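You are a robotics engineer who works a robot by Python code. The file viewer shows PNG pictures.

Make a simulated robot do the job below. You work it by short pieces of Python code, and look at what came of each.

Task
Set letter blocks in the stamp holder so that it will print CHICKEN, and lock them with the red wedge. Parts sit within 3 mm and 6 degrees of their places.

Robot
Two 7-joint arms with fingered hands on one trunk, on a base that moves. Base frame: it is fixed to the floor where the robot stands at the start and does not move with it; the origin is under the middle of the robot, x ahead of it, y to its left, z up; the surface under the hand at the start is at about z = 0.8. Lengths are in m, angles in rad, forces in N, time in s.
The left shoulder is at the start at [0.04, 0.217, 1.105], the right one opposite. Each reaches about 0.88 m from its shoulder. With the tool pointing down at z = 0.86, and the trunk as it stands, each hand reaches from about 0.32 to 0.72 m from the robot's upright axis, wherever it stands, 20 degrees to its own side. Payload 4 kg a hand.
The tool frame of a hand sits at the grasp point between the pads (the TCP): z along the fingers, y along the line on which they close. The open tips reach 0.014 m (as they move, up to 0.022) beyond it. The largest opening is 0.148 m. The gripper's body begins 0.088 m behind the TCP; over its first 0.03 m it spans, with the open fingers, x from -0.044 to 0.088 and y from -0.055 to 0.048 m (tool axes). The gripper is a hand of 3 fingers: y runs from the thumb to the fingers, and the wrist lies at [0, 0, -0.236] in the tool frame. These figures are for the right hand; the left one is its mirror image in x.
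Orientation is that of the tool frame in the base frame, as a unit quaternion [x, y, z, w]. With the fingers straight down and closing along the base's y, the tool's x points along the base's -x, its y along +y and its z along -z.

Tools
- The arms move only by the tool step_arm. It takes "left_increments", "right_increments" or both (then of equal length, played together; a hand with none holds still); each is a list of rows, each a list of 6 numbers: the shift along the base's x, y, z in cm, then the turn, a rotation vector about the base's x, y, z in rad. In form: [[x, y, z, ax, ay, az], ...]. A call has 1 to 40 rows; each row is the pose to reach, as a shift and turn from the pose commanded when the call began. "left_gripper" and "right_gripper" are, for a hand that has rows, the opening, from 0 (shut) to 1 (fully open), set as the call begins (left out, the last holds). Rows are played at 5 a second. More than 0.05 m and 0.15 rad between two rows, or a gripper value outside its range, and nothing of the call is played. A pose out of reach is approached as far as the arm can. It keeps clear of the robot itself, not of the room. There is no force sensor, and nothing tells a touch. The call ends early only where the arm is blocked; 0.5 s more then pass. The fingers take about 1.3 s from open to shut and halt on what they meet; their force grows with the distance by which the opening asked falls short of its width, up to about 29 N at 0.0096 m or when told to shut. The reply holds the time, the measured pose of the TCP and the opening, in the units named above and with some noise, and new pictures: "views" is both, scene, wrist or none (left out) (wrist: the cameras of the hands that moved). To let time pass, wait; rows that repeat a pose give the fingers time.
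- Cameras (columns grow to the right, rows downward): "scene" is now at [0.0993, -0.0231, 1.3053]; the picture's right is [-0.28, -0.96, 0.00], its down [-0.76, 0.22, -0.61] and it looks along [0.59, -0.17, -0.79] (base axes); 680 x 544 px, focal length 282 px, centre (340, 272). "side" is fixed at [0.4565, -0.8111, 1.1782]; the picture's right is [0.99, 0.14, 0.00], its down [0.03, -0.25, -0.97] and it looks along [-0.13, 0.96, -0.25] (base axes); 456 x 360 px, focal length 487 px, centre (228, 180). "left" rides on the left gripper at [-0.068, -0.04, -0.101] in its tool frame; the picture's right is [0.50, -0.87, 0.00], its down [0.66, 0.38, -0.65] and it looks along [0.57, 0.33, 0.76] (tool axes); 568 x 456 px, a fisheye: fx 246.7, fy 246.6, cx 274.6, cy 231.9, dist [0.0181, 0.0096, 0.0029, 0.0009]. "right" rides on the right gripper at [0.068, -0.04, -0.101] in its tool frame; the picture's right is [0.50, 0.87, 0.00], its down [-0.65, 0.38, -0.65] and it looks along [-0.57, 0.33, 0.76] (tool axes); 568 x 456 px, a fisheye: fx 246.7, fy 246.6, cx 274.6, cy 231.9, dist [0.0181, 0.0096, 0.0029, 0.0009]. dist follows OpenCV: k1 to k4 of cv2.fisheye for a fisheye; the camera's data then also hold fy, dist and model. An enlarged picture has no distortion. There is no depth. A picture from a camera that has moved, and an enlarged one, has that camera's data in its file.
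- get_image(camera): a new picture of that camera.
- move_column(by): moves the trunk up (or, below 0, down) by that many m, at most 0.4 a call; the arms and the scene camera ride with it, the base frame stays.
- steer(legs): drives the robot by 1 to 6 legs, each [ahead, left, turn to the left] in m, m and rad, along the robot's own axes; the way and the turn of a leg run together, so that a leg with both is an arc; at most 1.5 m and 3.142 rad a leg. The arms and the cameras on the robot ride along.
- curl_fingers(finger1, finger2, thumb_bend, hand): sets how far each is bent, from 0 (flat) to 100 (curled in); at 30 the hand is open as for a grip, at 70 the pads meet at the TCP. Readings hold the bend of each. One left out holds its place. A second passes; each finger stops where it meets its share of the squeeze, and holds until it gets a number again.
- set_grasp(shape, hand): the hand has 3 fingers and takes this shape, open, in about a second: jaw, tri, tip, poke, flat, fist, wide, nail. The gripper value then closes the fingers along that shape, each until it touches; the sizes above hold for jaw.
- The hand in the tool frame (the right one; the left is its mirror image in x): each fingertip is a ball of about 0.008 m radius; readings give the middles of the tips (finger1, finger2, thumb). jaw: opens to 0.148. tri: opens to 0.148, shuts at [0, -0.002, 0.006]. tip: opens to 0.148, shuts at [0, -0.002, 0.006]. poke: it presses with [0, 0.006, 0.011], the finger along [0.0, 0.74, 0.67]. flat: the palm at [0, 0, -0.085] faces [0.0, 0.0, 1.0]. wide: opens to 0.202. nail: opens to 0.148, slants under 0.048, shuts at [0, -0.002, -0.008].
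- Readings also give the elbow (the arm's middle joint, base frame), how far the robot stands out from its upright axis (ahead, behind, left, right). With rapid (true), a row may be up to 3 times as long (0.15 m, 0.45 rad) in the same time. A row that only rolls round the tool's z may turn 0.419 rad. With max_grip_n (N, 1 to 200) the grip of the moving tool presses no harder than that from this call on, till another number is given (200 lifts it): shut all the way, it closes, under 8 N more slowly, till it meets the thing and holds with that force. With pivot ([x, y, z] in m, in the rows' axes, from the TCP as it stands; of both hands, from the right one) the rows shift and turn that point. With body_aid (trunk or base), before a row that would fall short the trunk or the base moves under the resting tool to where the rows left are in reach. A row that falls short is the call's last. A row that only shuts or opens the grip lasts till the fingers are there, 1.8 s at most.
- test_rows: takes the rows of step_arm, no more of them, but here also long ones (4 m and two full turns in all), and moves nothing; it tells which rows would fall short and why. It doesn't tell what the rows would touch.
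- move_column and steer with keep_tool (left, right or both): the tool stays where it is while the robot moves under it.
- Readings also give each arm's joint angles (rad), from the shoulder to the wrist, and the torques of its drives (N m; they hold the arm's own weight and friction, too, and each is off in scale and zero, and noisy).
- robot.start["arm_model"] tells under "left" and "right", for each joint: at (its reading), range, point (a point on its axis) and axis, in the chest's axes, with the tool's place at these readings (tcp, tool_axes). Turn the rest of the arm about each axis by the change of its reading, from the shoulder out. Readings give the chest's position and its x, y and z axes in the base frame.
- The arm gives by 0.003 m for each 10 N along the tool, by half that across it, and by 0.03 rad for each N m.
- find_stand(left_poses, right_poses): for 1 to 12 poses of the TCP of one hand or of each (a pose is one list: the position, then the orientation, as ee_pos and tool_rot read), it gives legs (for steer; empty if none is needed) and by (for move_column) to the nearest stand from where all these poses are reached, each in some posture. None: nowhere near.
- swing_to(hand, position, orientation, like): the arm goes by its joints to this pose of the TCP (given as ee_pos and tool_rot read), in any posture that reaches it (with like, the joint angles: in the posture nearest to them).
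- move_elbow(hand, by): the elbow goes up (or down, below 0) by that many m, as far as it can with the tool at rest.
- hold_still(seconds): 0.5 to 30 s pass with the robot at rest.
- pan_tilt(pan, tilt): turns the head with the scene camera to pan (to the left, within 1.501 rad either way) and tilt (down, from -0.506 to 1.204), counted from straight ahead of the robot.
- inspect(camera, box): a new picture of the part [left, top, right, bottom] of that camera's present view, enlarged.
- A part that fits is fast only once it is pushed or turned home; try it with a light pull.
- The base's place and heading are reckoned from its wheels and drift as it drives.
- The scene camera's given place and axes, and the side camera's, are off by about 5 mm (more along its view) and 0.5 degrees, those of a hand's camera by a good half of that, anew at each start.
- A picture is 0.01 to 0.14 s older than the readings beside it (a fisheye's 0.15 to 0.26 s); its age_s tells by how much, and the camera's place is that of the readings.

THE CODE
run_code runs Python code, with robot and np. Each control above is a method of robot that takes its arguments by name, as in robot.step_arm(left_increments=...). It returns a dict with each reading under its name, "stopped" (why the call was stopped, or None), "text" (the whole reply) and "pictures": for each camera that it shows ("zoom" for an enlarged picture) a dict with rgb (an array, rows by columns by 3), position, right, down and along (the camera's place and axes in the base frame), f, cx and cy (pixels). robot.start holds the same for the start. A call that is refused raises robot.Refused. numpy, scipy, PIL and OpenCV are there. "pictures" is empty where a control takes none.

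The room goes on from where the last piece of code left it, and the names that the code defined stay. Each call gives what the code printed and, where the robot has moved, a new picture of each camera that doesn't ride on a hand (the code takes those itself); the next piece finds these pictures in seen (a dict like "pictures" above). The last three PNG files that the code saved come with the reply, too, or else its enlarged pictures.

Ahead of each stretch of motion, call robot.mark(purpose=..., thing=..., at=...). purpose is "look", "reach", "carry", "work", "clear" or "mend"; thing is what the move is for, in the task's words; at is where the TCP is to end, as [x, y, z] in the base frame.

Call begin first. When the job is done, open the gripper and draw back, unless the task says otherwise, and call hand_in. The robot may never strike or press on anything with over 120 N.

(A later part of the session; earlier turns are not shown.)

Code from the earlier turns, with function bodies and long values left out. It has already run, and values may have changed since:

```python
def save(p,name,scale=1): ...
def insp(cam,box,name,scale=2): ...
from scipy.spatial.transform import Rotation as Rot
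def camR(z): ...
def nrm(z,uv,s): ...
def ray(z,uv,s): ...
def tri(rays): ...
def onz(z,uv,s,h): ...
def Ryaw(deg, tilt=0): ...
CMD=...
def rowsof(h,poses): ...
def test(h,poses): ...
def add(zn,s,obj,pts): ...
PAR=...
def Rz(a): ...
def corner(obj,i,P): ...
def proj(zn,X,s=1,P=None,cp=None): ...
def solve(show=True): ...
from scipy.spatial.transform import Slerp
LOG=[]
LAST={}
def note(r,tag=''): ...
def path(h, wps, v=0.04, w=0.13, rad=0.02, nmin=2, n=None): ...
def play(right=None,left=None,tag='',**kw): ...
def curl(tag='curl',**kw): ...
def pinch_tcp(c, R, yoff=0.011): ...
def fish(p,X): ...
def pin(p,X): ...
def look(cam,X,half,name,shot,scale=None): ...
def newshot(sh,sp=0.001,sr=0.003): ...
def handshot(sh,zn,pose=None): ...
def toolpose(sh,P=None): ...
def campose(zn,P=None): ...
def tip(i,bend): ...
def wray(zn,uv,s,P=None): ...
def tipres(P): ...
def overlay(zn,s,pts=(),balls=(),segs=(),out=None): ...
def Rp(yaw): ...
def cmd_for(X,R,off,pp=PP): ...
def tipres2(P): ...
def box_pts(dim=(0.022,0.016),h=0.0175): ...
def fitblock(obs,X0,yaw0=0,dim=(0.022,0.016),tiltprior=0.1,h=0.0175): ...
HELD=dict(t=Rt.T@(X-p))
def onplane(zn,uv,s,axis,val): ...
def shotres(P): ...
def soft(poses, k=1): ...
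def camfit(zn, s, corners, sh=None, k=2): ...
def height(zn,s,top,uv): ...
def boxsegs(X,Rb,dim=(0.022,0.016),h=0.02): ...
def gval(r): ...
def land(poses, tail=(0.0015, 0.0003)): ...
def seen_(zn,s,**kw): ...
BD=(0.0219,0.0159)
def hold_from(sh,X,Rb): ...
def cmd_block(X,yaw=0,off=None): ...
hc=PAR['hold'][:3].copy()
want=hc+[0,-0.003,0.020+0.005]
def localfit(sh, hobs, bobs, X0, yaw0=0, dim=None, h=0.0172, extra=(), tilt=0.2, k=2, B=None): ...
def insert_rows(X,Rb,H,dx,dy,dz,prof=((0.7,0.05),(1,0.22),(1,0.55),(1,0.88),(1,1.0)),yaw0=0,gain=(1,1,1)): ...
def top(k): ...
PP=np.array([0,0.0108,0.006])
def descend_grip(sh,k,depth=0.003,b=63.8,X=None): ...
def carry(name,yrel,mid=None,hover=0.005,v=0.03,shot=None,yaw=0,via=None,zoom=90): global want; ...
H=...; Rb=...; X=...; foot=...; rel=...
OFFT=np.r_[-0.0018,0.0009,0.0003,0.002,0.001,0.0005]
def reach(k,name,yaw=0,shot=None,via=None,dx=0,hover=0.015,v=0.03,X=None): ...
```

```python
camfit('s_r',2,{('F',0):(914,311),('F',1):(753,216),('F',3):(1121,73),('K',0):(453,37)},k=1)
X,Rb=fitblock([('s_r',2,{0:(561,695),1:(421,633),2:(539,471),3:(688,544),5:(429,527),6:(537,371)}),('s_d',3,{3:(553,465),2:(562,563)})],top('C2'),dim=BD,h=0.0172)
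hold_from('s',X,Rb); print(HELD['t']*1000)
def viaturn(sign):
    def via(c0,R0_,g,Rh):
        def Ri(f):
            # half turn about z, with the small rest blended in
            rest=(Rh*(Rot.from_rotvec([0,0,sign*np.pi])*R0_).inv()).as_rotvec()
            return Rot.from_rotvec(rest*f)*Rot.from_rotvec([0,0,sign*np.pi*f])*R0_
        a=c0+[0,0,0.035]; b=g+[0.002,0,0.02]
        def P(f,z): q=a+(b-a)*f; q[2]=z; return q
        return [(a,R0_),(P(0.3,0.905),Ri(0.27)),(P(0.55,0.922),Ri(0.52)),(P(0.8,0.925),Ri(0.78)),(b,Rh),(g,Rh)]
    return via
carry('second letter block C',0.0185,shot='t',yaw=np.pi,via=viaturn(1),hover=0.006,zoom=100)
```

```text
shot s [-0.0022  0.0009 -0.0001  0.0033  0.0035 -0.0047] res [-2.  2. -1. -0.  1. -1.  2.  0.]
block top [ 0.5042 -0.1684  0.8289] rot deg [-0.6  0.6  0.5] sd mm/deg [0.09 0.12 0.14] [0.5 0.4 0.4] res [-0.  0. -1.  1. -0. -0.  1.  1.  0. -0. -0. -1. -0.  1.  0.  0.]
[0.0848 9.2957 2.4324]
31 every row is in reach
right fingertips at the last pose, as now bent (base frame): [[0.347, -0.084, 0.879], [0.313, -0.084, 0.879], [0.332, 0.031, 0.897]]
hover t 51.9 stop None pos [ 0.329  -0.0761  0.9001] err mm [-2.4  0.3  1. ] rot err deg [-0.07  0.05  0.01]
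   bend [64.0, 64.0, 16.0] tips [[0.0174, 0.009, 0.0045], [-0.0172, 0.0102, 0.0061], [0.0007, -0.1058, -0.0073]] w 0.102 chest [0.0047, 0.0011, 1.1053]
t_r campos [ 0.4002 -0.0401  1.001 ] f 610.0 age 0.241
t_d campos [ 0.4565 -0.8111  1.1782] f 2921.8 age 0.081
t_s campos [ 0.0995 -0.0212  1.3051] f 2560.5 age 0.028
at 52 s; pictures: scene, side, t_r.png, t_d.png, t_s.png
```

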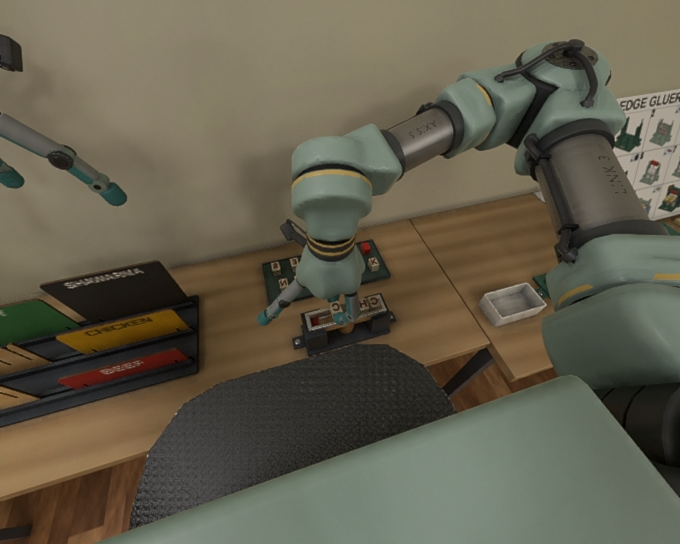

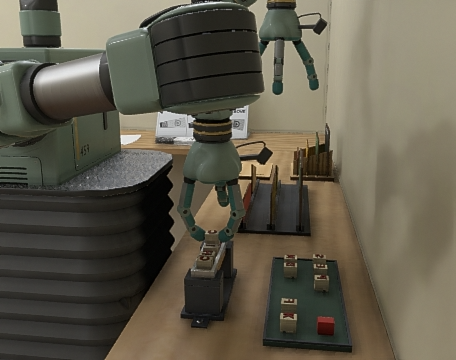

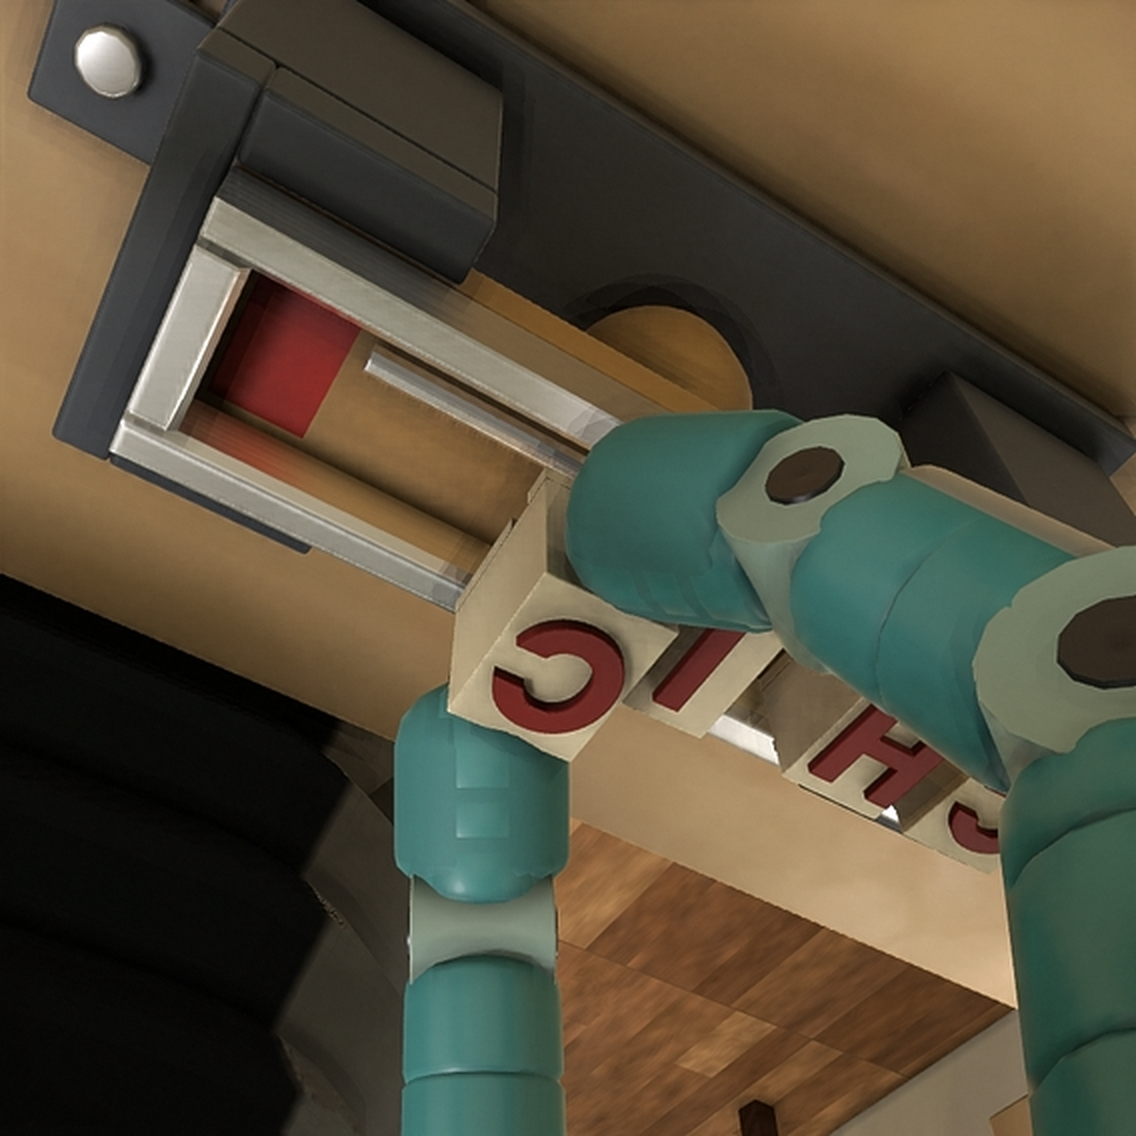

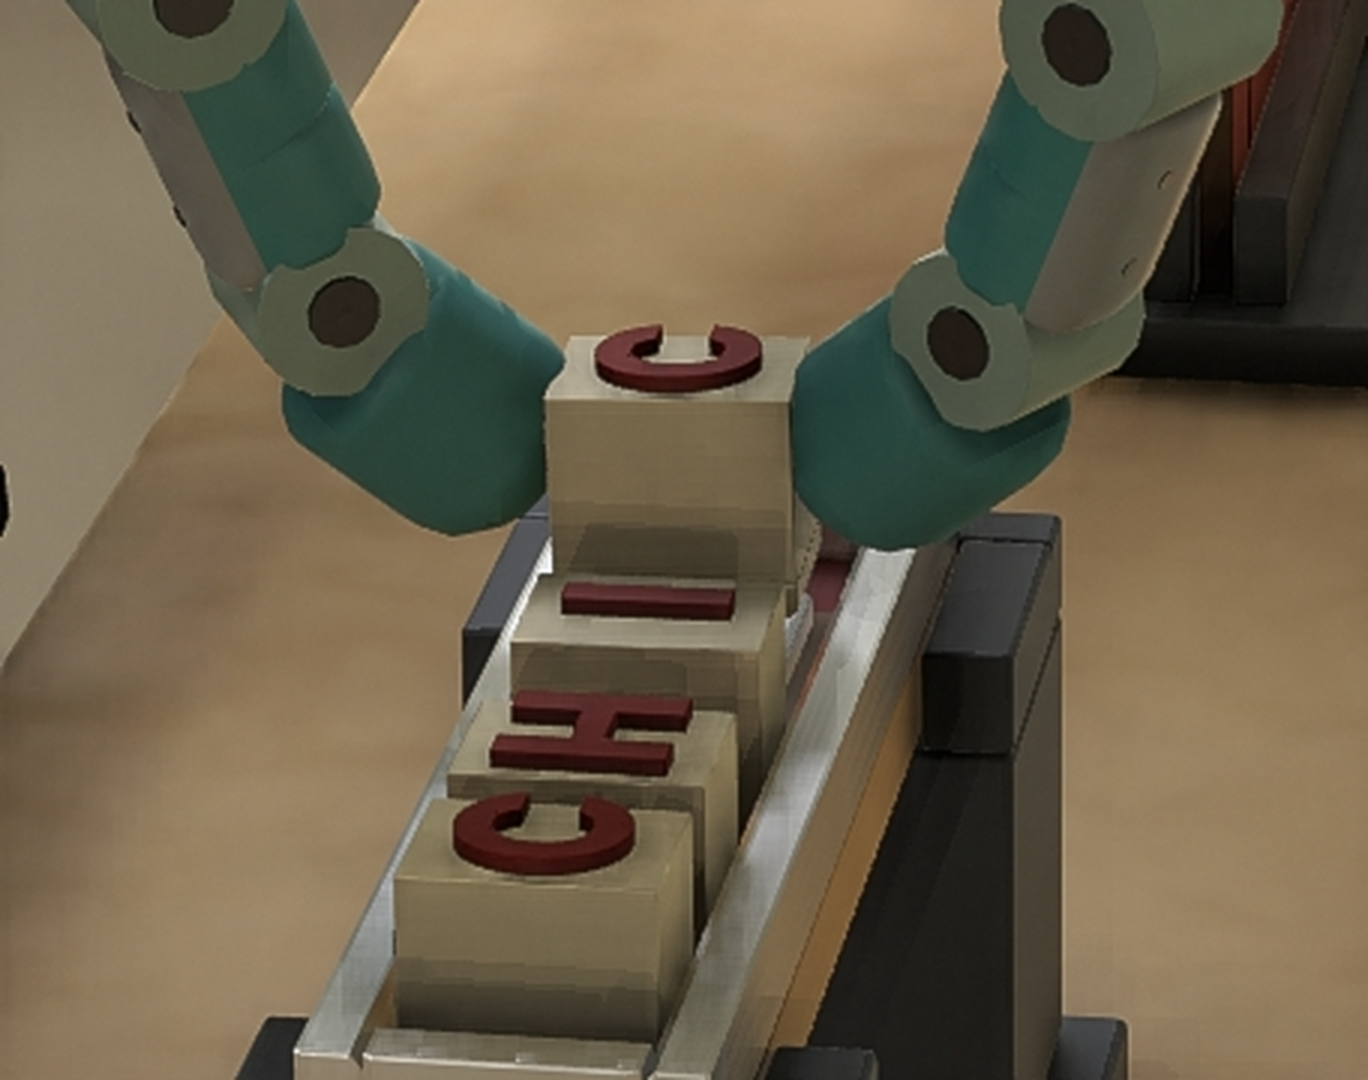

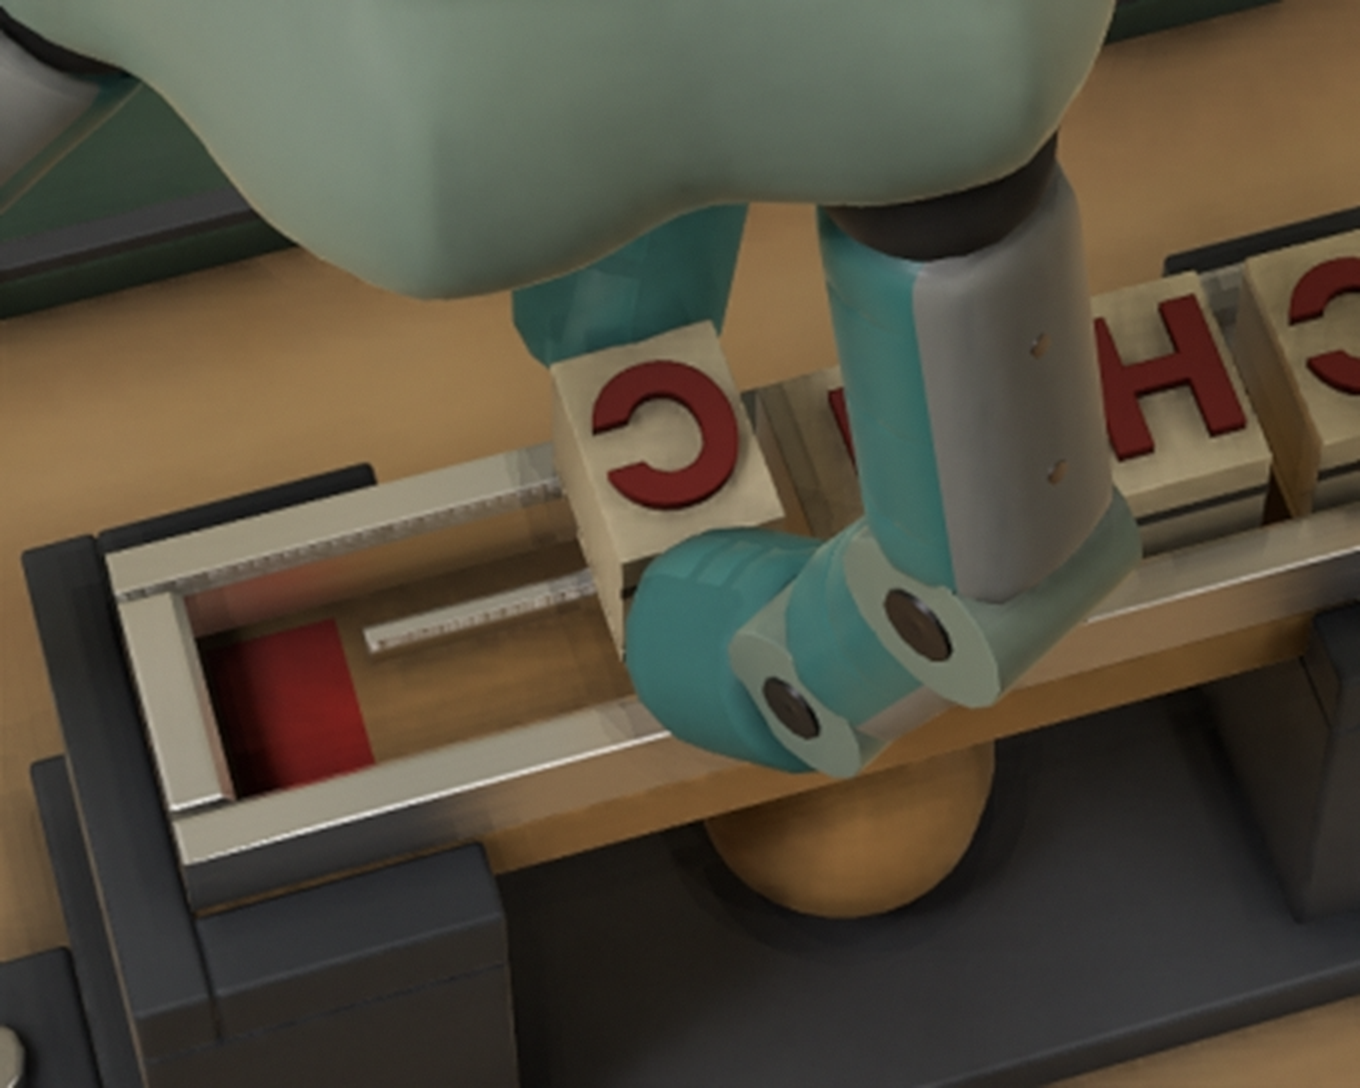

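```python
PAR.pop('T_s',None)
def scn(zn,hpts,bpts):
    Pq=dict(PAR); Pq['hold']=H
    e=np.mean([np.array(uv)-proj(zn,corner('hold',i,Pq),2) for i,uv in hpts.items()],0); print('scene shift',e)
    return (zn,2,{i:tuple(np.array(uv)-e) for i,uv in bpts.items()})
so=scn('t_s',{0:(105,555),3:(184,865)},{0:(551,366),1:(711,320),2:(784,515),3:(623,564)})
X,Rb,H,rel,foot=localfit('t',[('t_r',2,{0:(215,197),3:(110,451)}),('t_d',3,{2:(297,1051)})],
  [('t_r',2,{2:(570,762),3:(447,709),0:(545,571),1:(678,633),7:(456,617),4:(548,481)}),('t_d',3,{0:(810,339),1:(789,403),2:(546,397),3:(569,336)}),so],want)
p,Rt=toolpose('t'); tips=np.array(LAST['right_fingertips']); print('tips in block frame',Rb.inv().apply(p+tips@Rt.T-X)*1000)
```

```text
scene shift [-6.0299 -1.2625]
T [-0.002   0.0013  0.0008 -0.0008  0.0007  0.0013] holder shift mm [-0.11  0.25] yaw -0.04 res [ 0.  0.  0. -0.  0.  0.  0.  1. -0.  2. -0. -0. -0. -0.  1. -1. -2. -1.  0.  2. -2. -0. -5.  1. -0.  0. -2. -1. -0. -2.  2. -1. -3. -1.]
top rel [-0.84 18.13 25.84] foot rel [-0.47 17.93  5.84] rot deg [-0.6 -1.1  1.6]
in tool [-0.71  9.75  2.23]
tips in block frame [[ 18.0628   0.1232  -2.7204]
 [-16.5864   0.3932  -3.4396]
 [  6.437  114.8156  14.82  ]]
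at 52 s; pictures: none, as the robot has not moved
```

```python
play(right=insert_rows(X,Rb,H,-foot[0],-0.0005,0.0131-rel[2],prof=((0.7,0.12),(1,0.35),(1,0.65),(1,0.92),(1,1.0)),gain=(0.7,0.8,0.9)),tag='inC2')
look('right',want-[0,0,0.018],100,'u_r','u'); look('side',want-[0,0.02,0.024],30,'u_d','u');
```

```text
inC2 t 53.1 stop None pos [ 0.3305 -0.0751  0.8878] err mm [-2.   2.   1.3] rot err deg [-0.03 -0.09  0.11]
   bend [64.0, 64.0, 16.0] tips [[0.0174, 0.009, 0.0045], [-0.0172, 0.0102, 0.0061], [0.0007, -0.1058, -0.0073]] w 0.102 chest [0.0047, 0.001, 1.1053]
u_r campos [ 0.4018 -0.0433  0.9891] f 613.0 age 0.241
u_d campos [ 0.4565 -0.8111  1.1782] f 2921.8 age 0.081
at 53 s; pictures: scene, side, u_r.png, u_d.png
```

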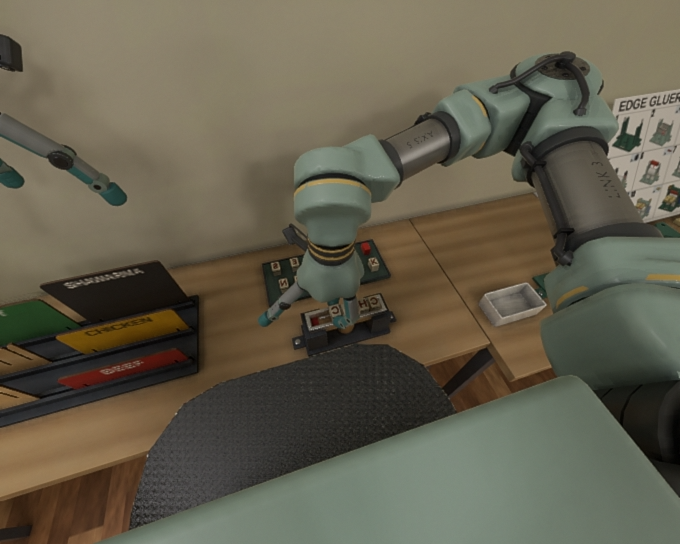

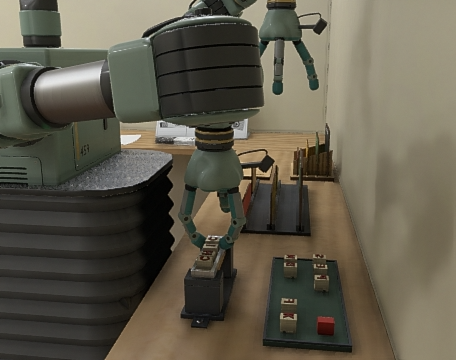

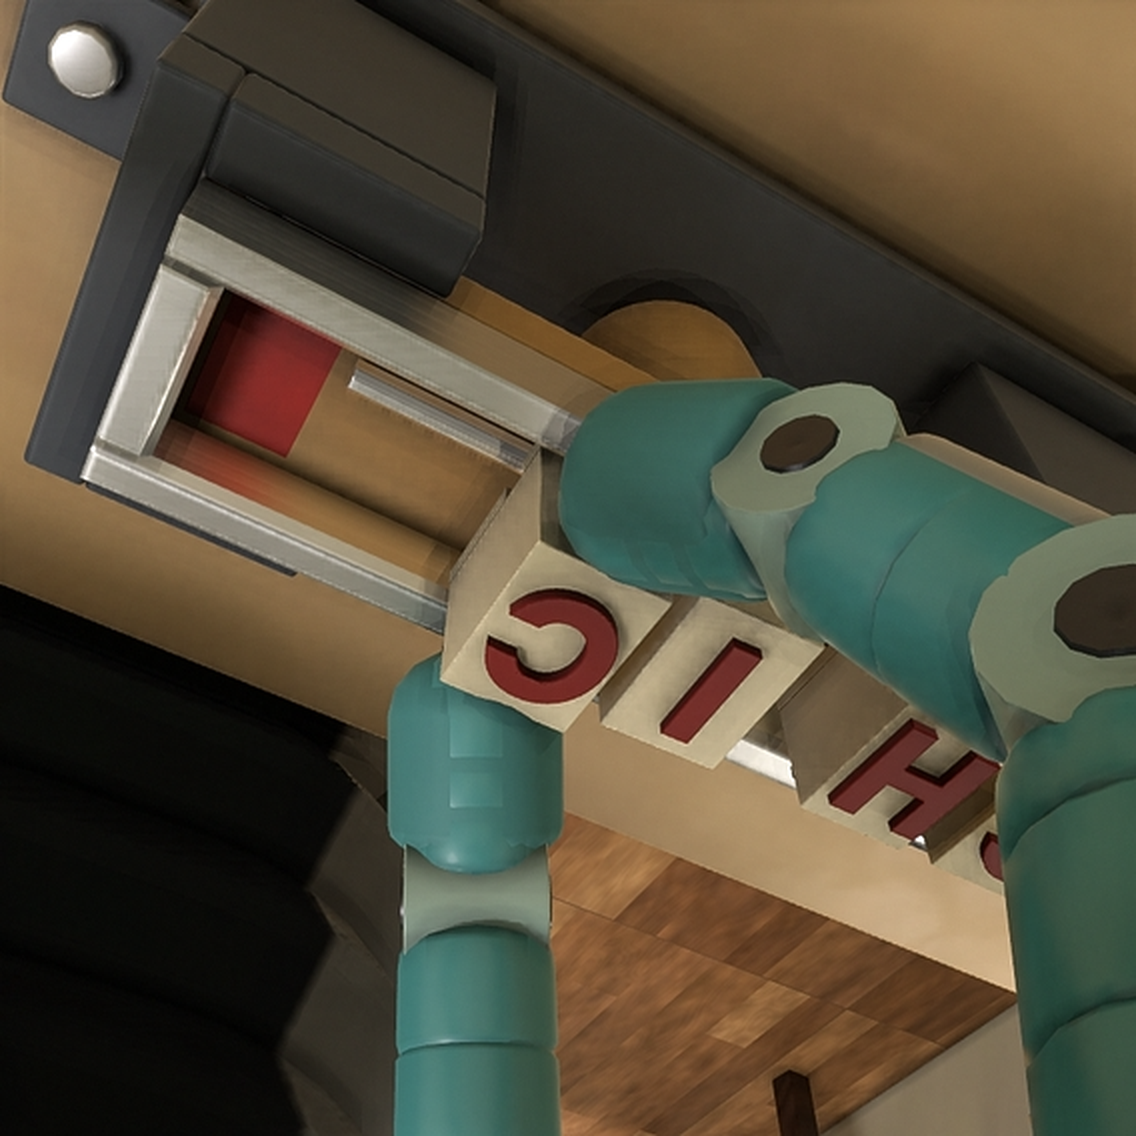

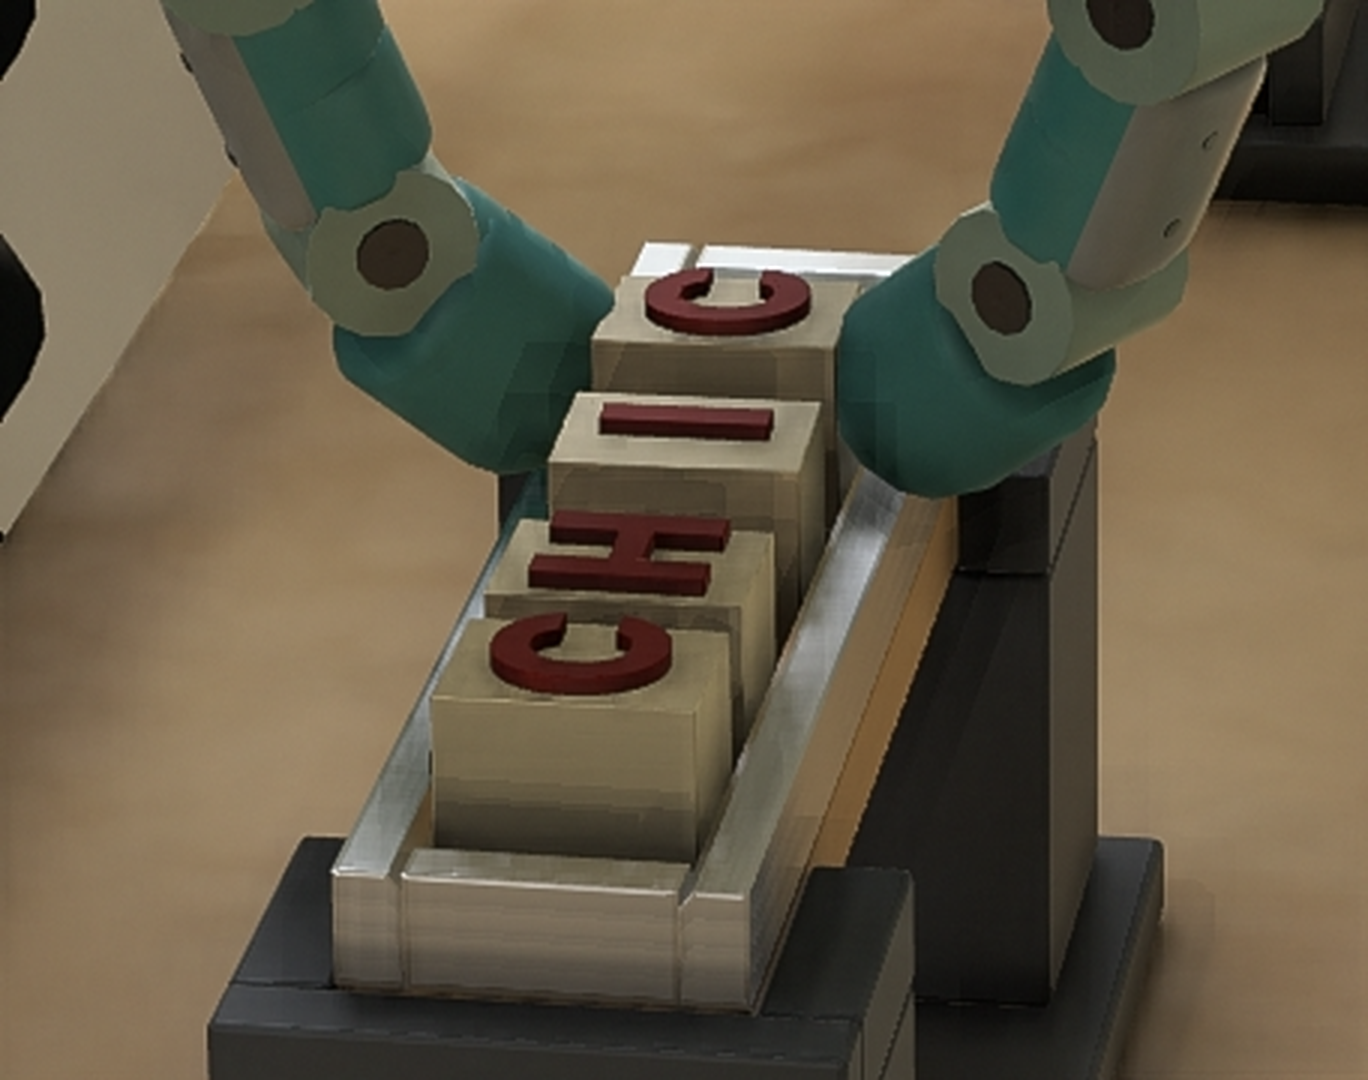

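```python
X,Rb,H,rel,foot=localfit('u',[('u_r',2,{0:(181,211),3:(81,476)}),('u_d',3,{2:(331,871),1:(748,895),3:(643,242)})],
  [('u_r',2,{2:(564,733),3:(440,680),0:(539,542),1:(672,603),7:(450,587)}),('u_d',3,{0:(860,282),1:(835,348),2:(591,339),3:(621,276)})],want-[0,0,0.012])
dy=-0.0078-rel[1]; dx=-rel[0]*0.8
c0,R0_=CMD['right']; g=c0+[dx,dy,0]
robot.mark(purpose='carry',thing='second letter block C',at=list(map(float,g)))
if rel[2]<0.015:
    play(right=[(c0+[dx*min(1,3*f),dy*f,0],R0_) for f in (0.06,0.18,0.34,0.5,0.66,0.8,0.91,0.98,1.0)],tag='slide')
    look('right',hc+[0,-0.015,0.008],110,'v_r','v'); look('side',hc+[0,-0.02,0.005],30,'v_d','v'); look('scene',hc+[0,-0.02,0.005],34,'v_s','cv');
```

```text
T [-0.0021  0.002   0.0015  0.004  -0.0018  0.0072] holder shift mm [0.12 0.13] yaw -0.33 res [-0.  4. -3.  2.  0.  0.  0.  1.  4.  1.  1. -0.  0.  0. -0. -3.  1. -1.  1. -2. -0. -0. -1. -0. -1. -0. -1. -2.]
top rel [-0.17 18.48 14.29] foot rel [ 0.04 18.47 -5.71] rot deg [-0.  -0.6  0.6]
in tool [-0.47  9.53  1.68]
slide t 55.1 stop None pos [ 0.3314 -0.1     0.8881] err mm [-1.2  3.4  1.6] rot err deg [ 0.08 -0.32  0.11]
   bend [65.0, 64.0, 16.0] tips [[0.0165, 0.006, 0.0066], [-0.0184, 0.0065, 0.0081], [0.0007, -0.1058, -0.0073]] w 0.0994 chest [0.0044, 0.0012, 1.1053]
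v_r campos [ 0.4022 -0.0693  0.9893] f 534.8 age 0.229
v_d campos [ 0.4565 -0.8111  1.1782] f 2921.8 age 0.069
v_s campos [ 0.0992 -0.021   1.3051] f 2259.3 age 0.05
at 55 s; pictures: scene, side, v_r.png, v_d.png, v_s.png
```

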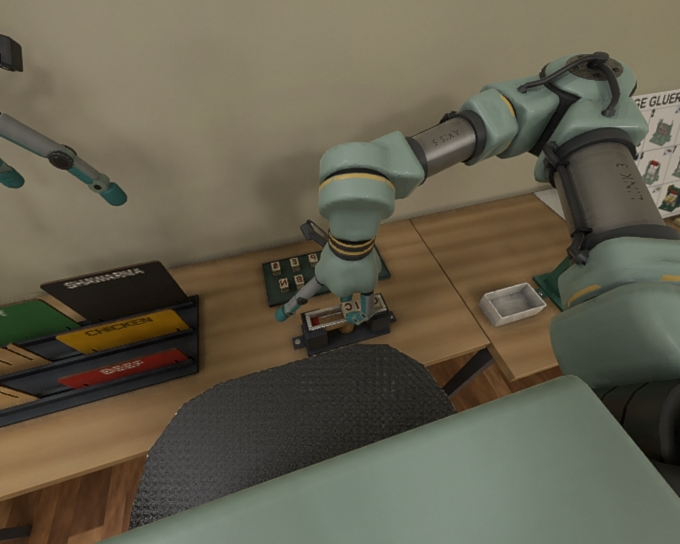

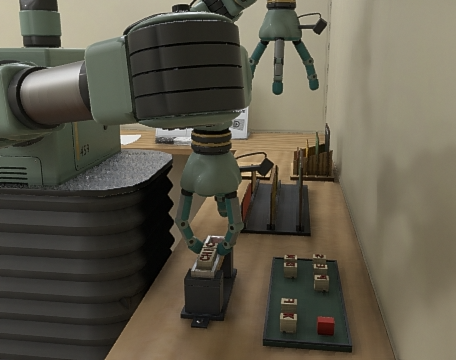

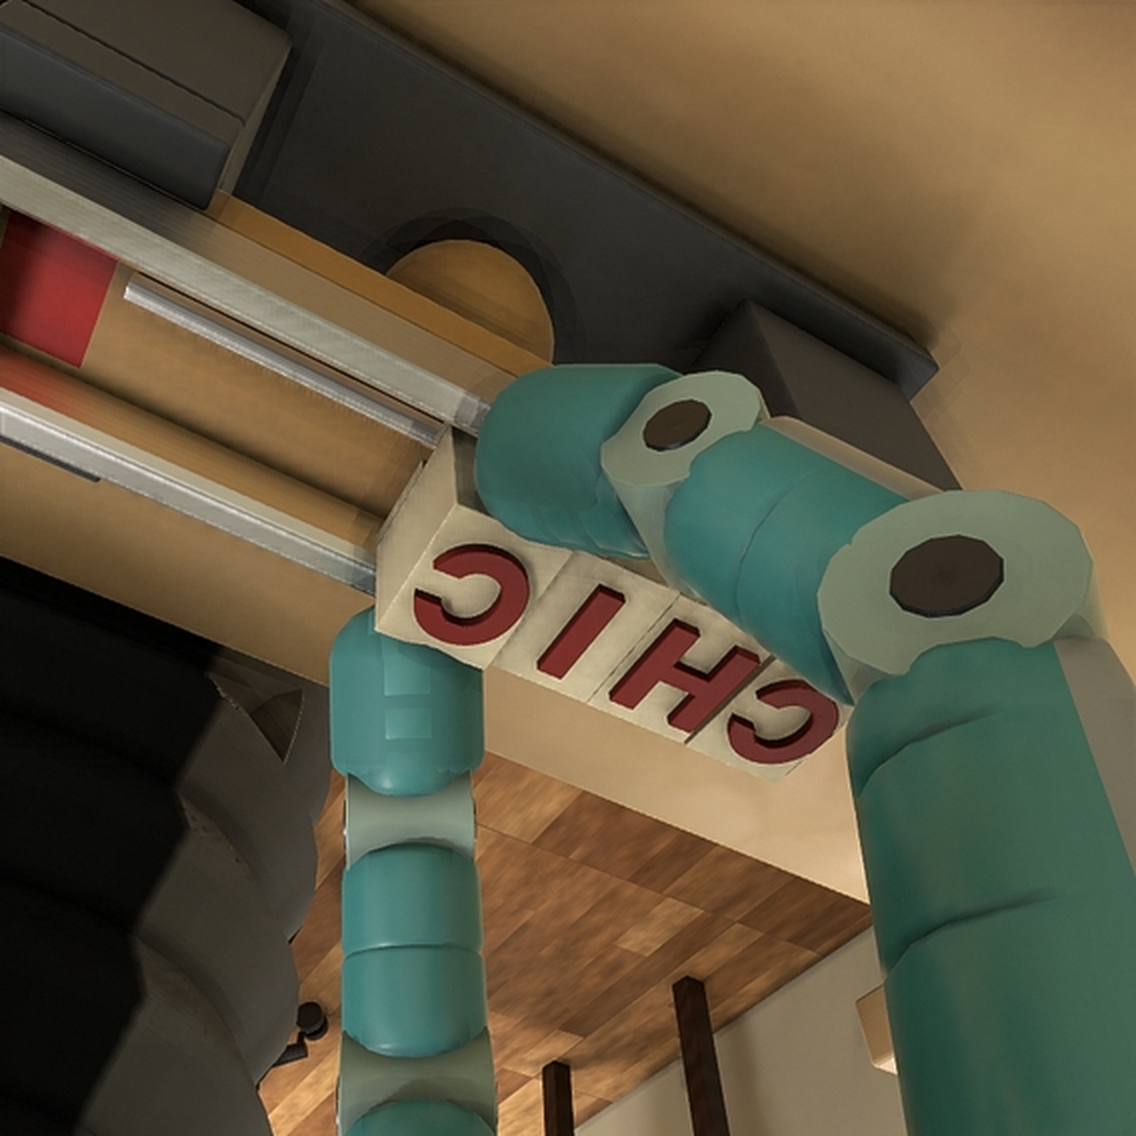

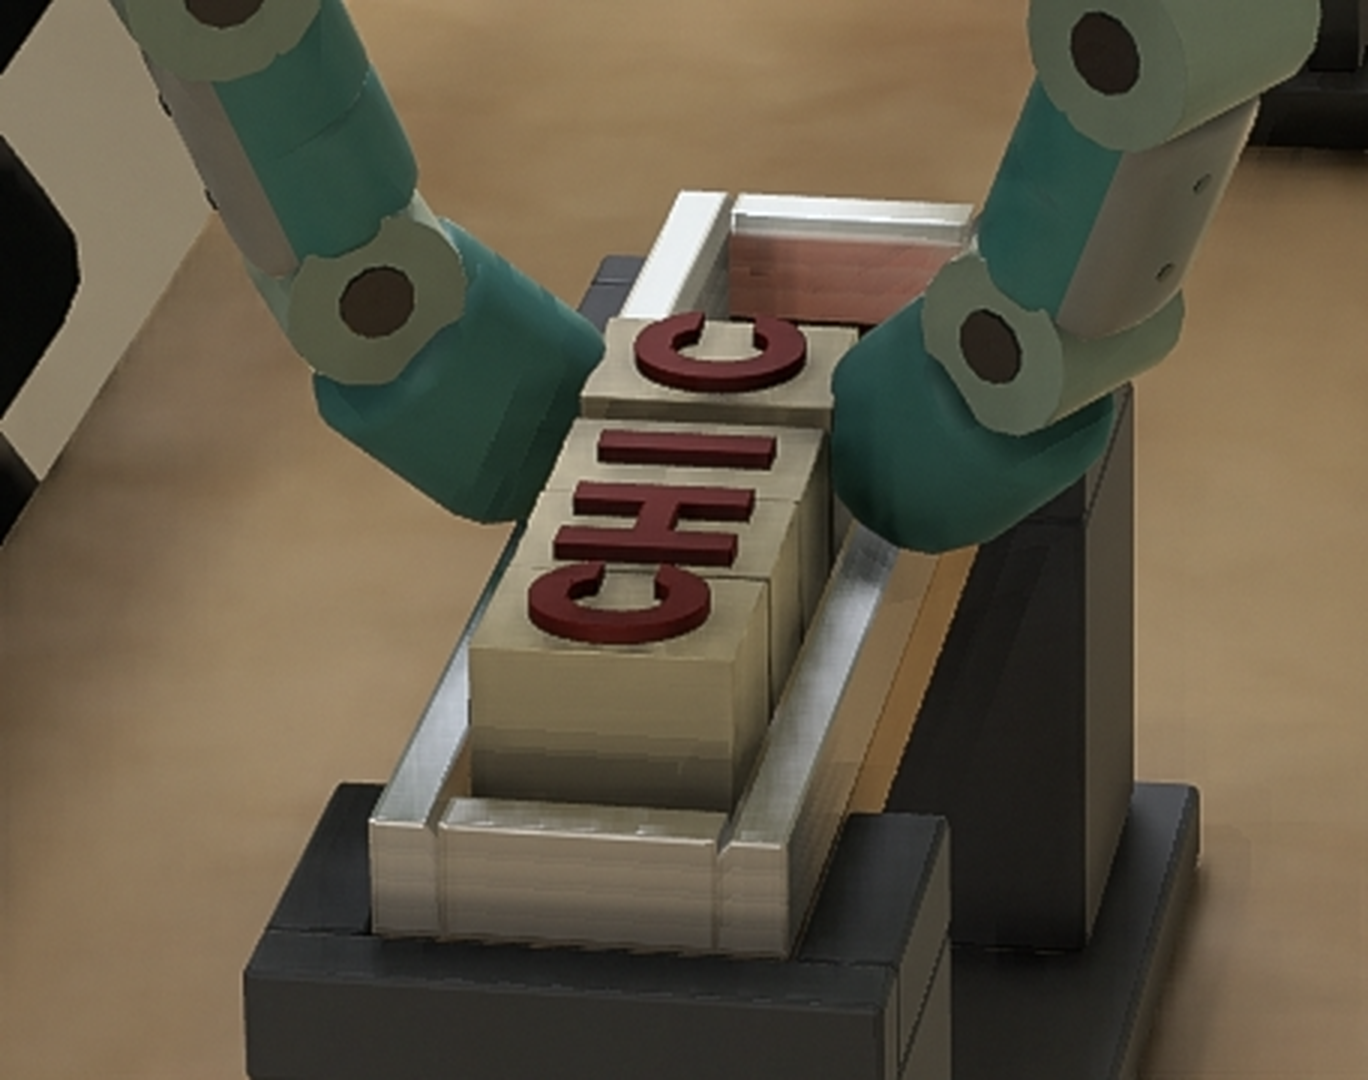

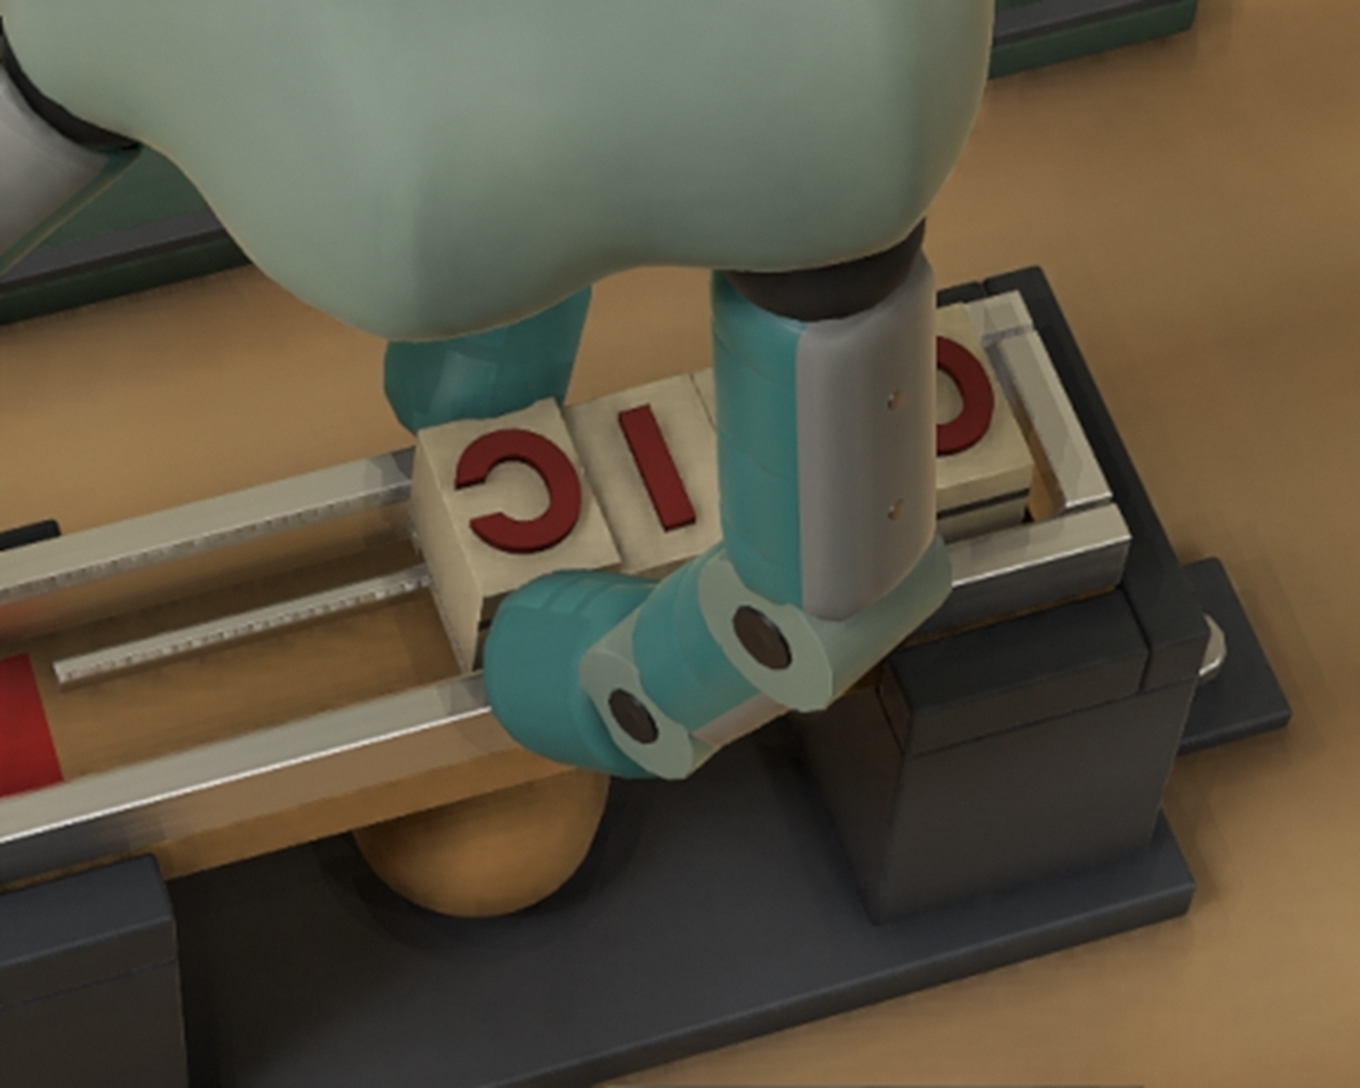

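```python
look('right',hc+[0,-0.036,0.010],45,'v_r2','v'); look('scene',hc+[0,-0.05,0.005],22,'v_s2','cv'); look('left',hc+[0,-0.02,0.005],22,'v_l','lv')
for t in LOG[-3:]: print(t[0],t[3]['right_joint torques'],t[3]['right_joint angles'])
```

```text
v_r2 campos [ 0.4022 -0.0693  0.9893] f 1441.6 age 0.229
v_s2 campos [ 0.0992 -0.021   1.3051] f 3491.6 age 0.05
v_l campos [0.4873 0.191  1.213 ] f 403.8 age 0.172
hover [13.38, -0.34, 5.63, -0.96, -0.13, 0.05, 0.1] [1.778, 0.48, -1.681, 2.337, -1.958, 1.674, -0.225]
inC2 [13.21, -0.26, 5.54, -1.0, -0.34, -0.19, 0.11] [1.747, 0.485, -1.695, 2.332, -1.984, 1.658, -0.201]
slide [12.91, 0.57, 4.52, -0.43, 0.12, 0.3, 0.03] [1.759, 0.571, -1.71, 2.368, -1.984, 1.656, -0.251]
at 55 s; pictures: v_r2.png, v_s2.png, v_l.png
```

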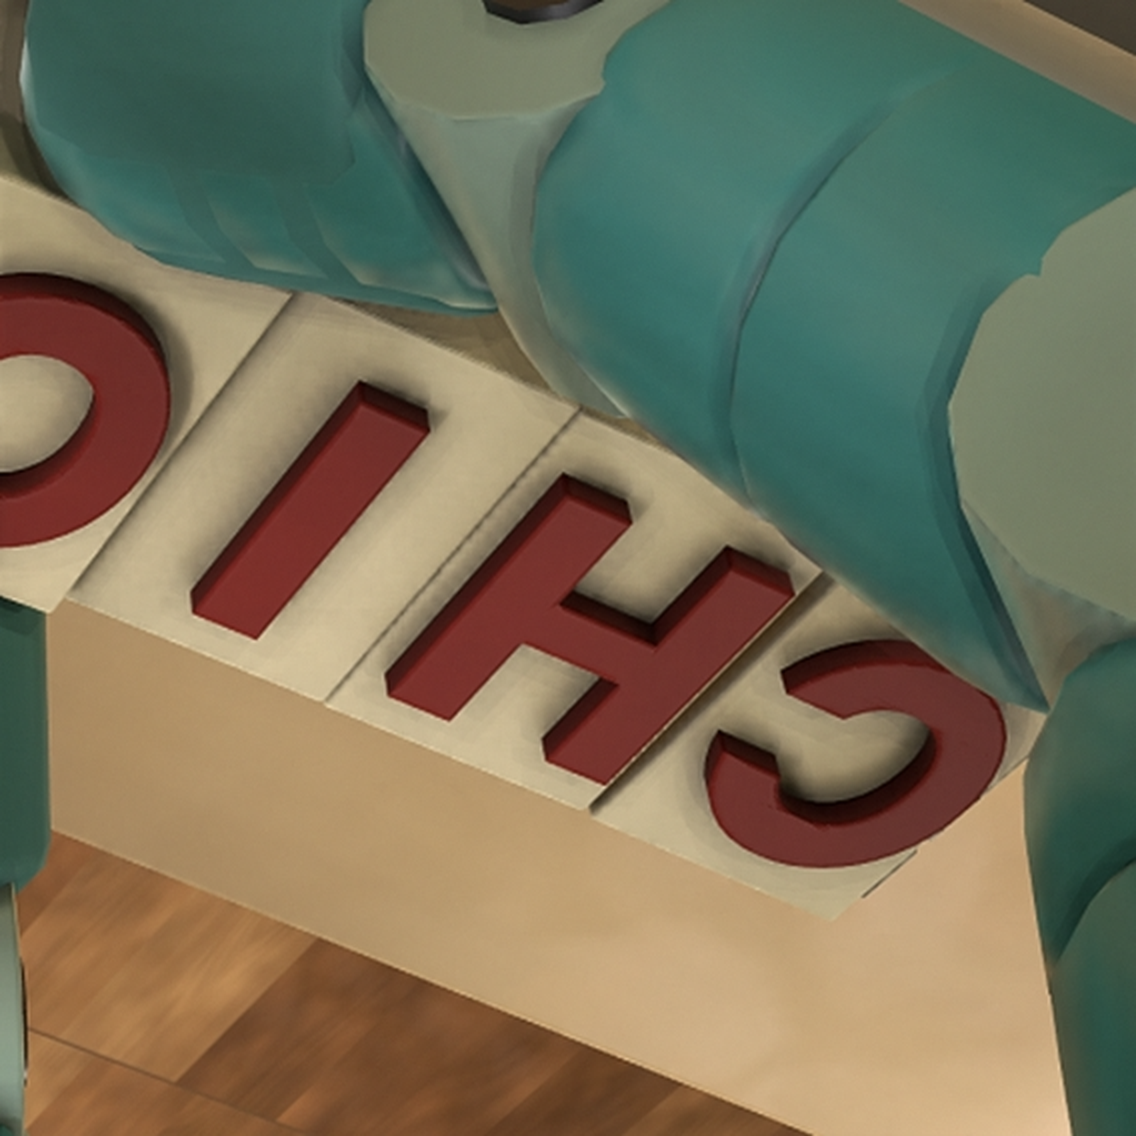

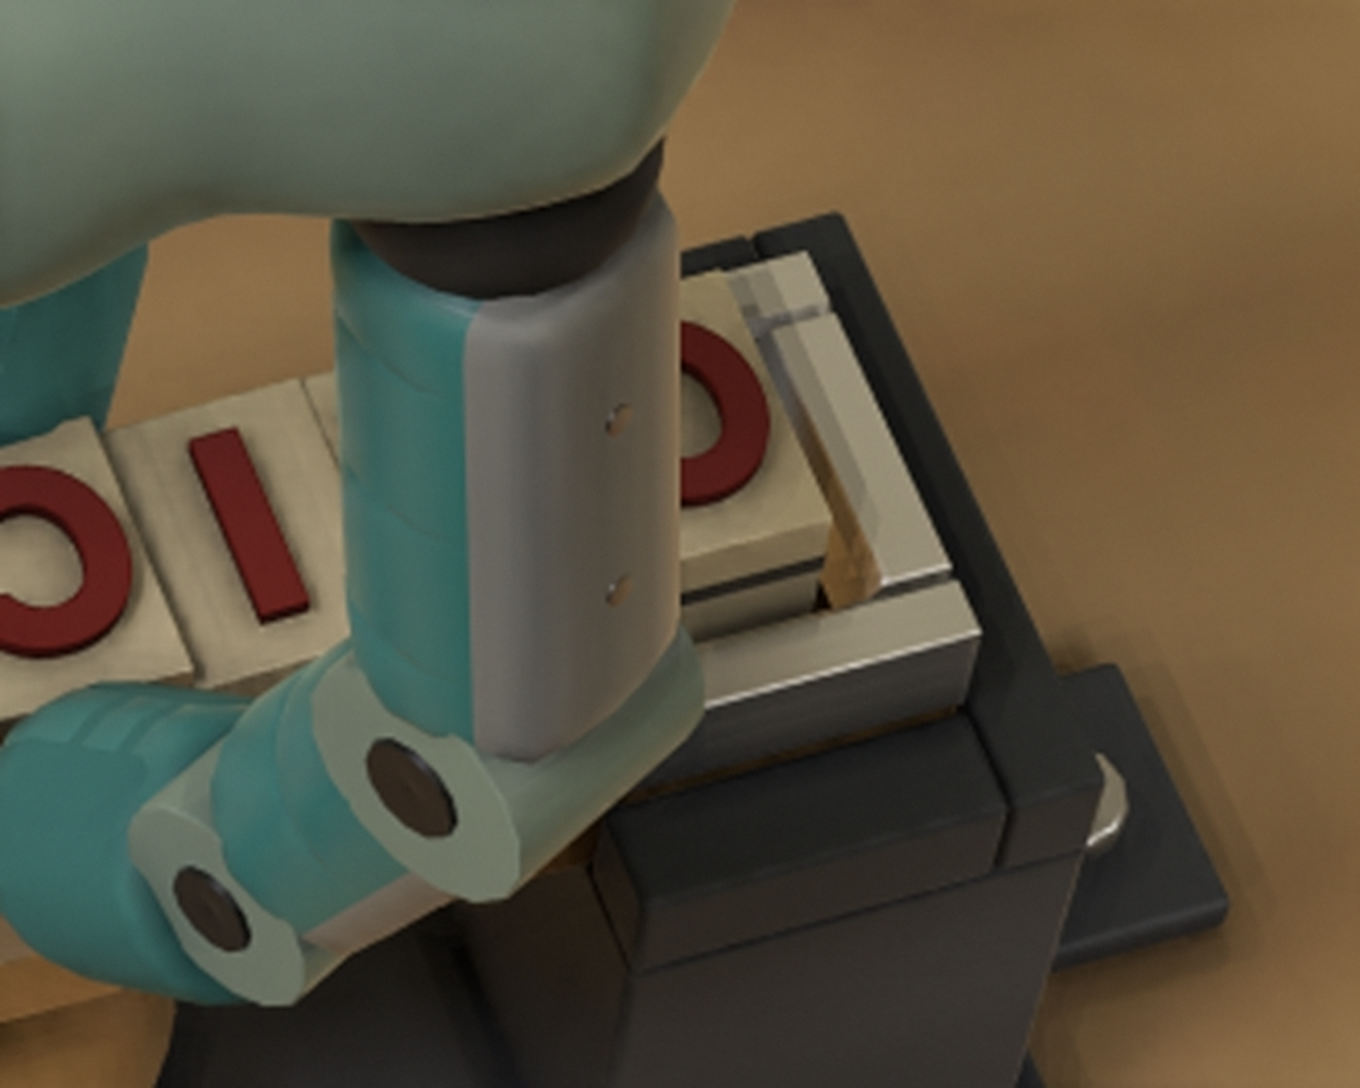

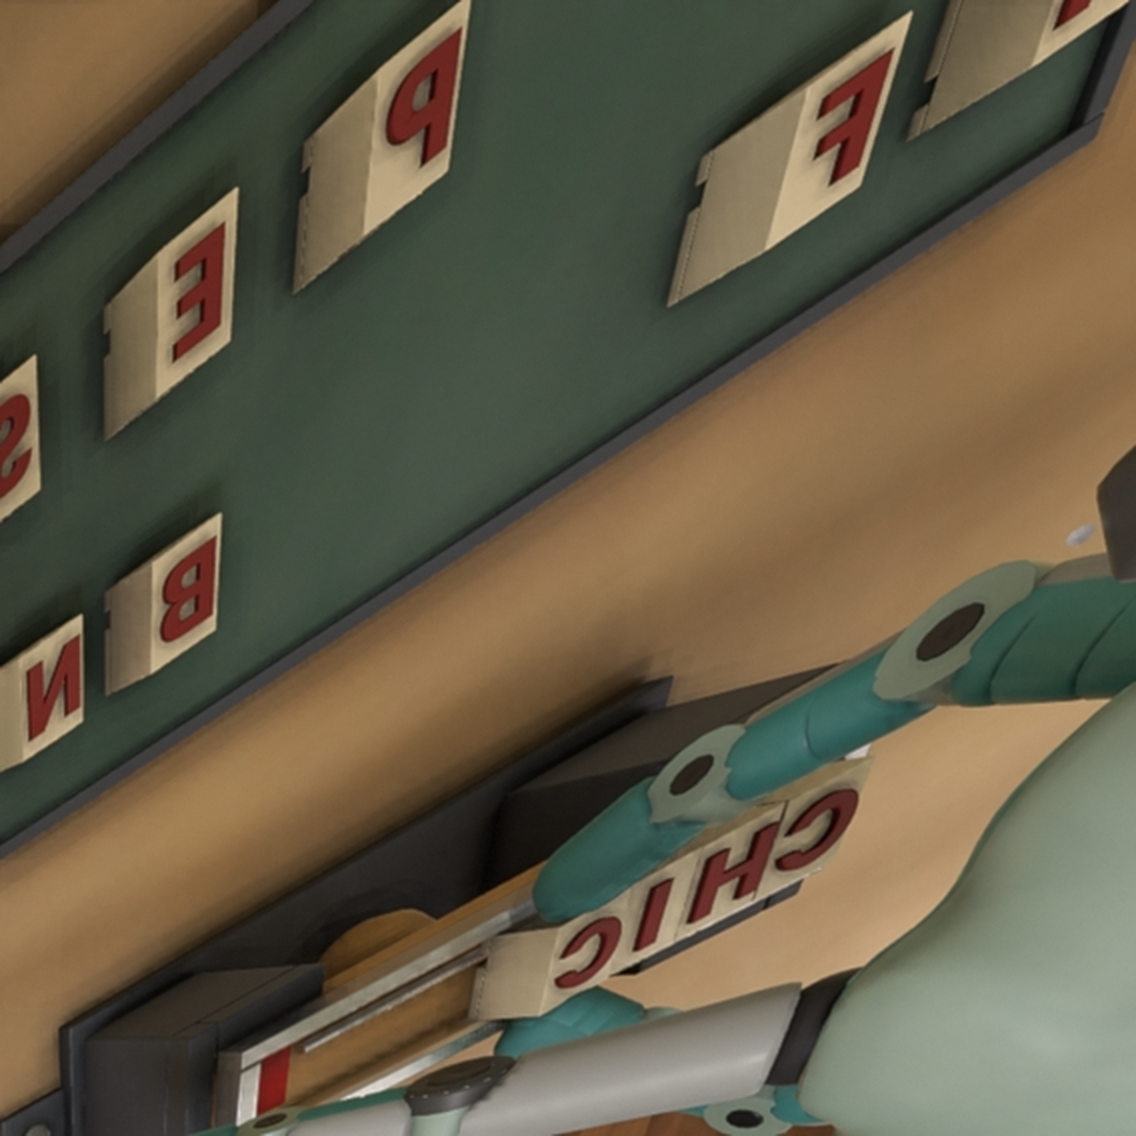

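```python
c0,R0_=CMD['right']
play(right=[(c0+[0,-0.0008*f,0.0022*g_],R0_) for f,g_ in ((0,0.5),(0.3,0.9),(0.8,1),(1,1))],tag='slide2')
print(LAST['right_joint torques'])
look('right',hc+[0,-0.015,0.008],110,'w_r','w'); look('side',hc+[0,-0.02,0.005],30,'w_d','w'); look('scene',hc+[0,-0.02,0.005],34,'w_s','cw');
```

```text
slide2 t 56.0 stop None pos [ 0.3306 -0.1022  0.8874] err mm [-2.   2.  -1.3] rot err deg [ 0.08 -0.21 -0.01]
   bend [65.0, 64.0, 16.0] tips [[0.0158, 0.008, 0.0069], [-0.0184, 0.0065, 0.0081], [0.0007, -0.1058, -0.0073]] w 0.1001 chest [0.0047, 0.0011, 1.1053]
[13.03, 0.25, 5.23, -0.04, 0.09, 0.14, 0.1]
w_r campos [ 0.403  -0.0711  0.99  ] f 537.3 age 0.226
w_d campos [ 0.4565 -0.8111  1.1782] f 2921.8 age 0.099
w_s campos [ 0.0995 -0.0212  1.3051] f 2259.3 age 0.047
at 56 s; pictures: scene, side, w_r.png, w_d.png, w_s.png
```

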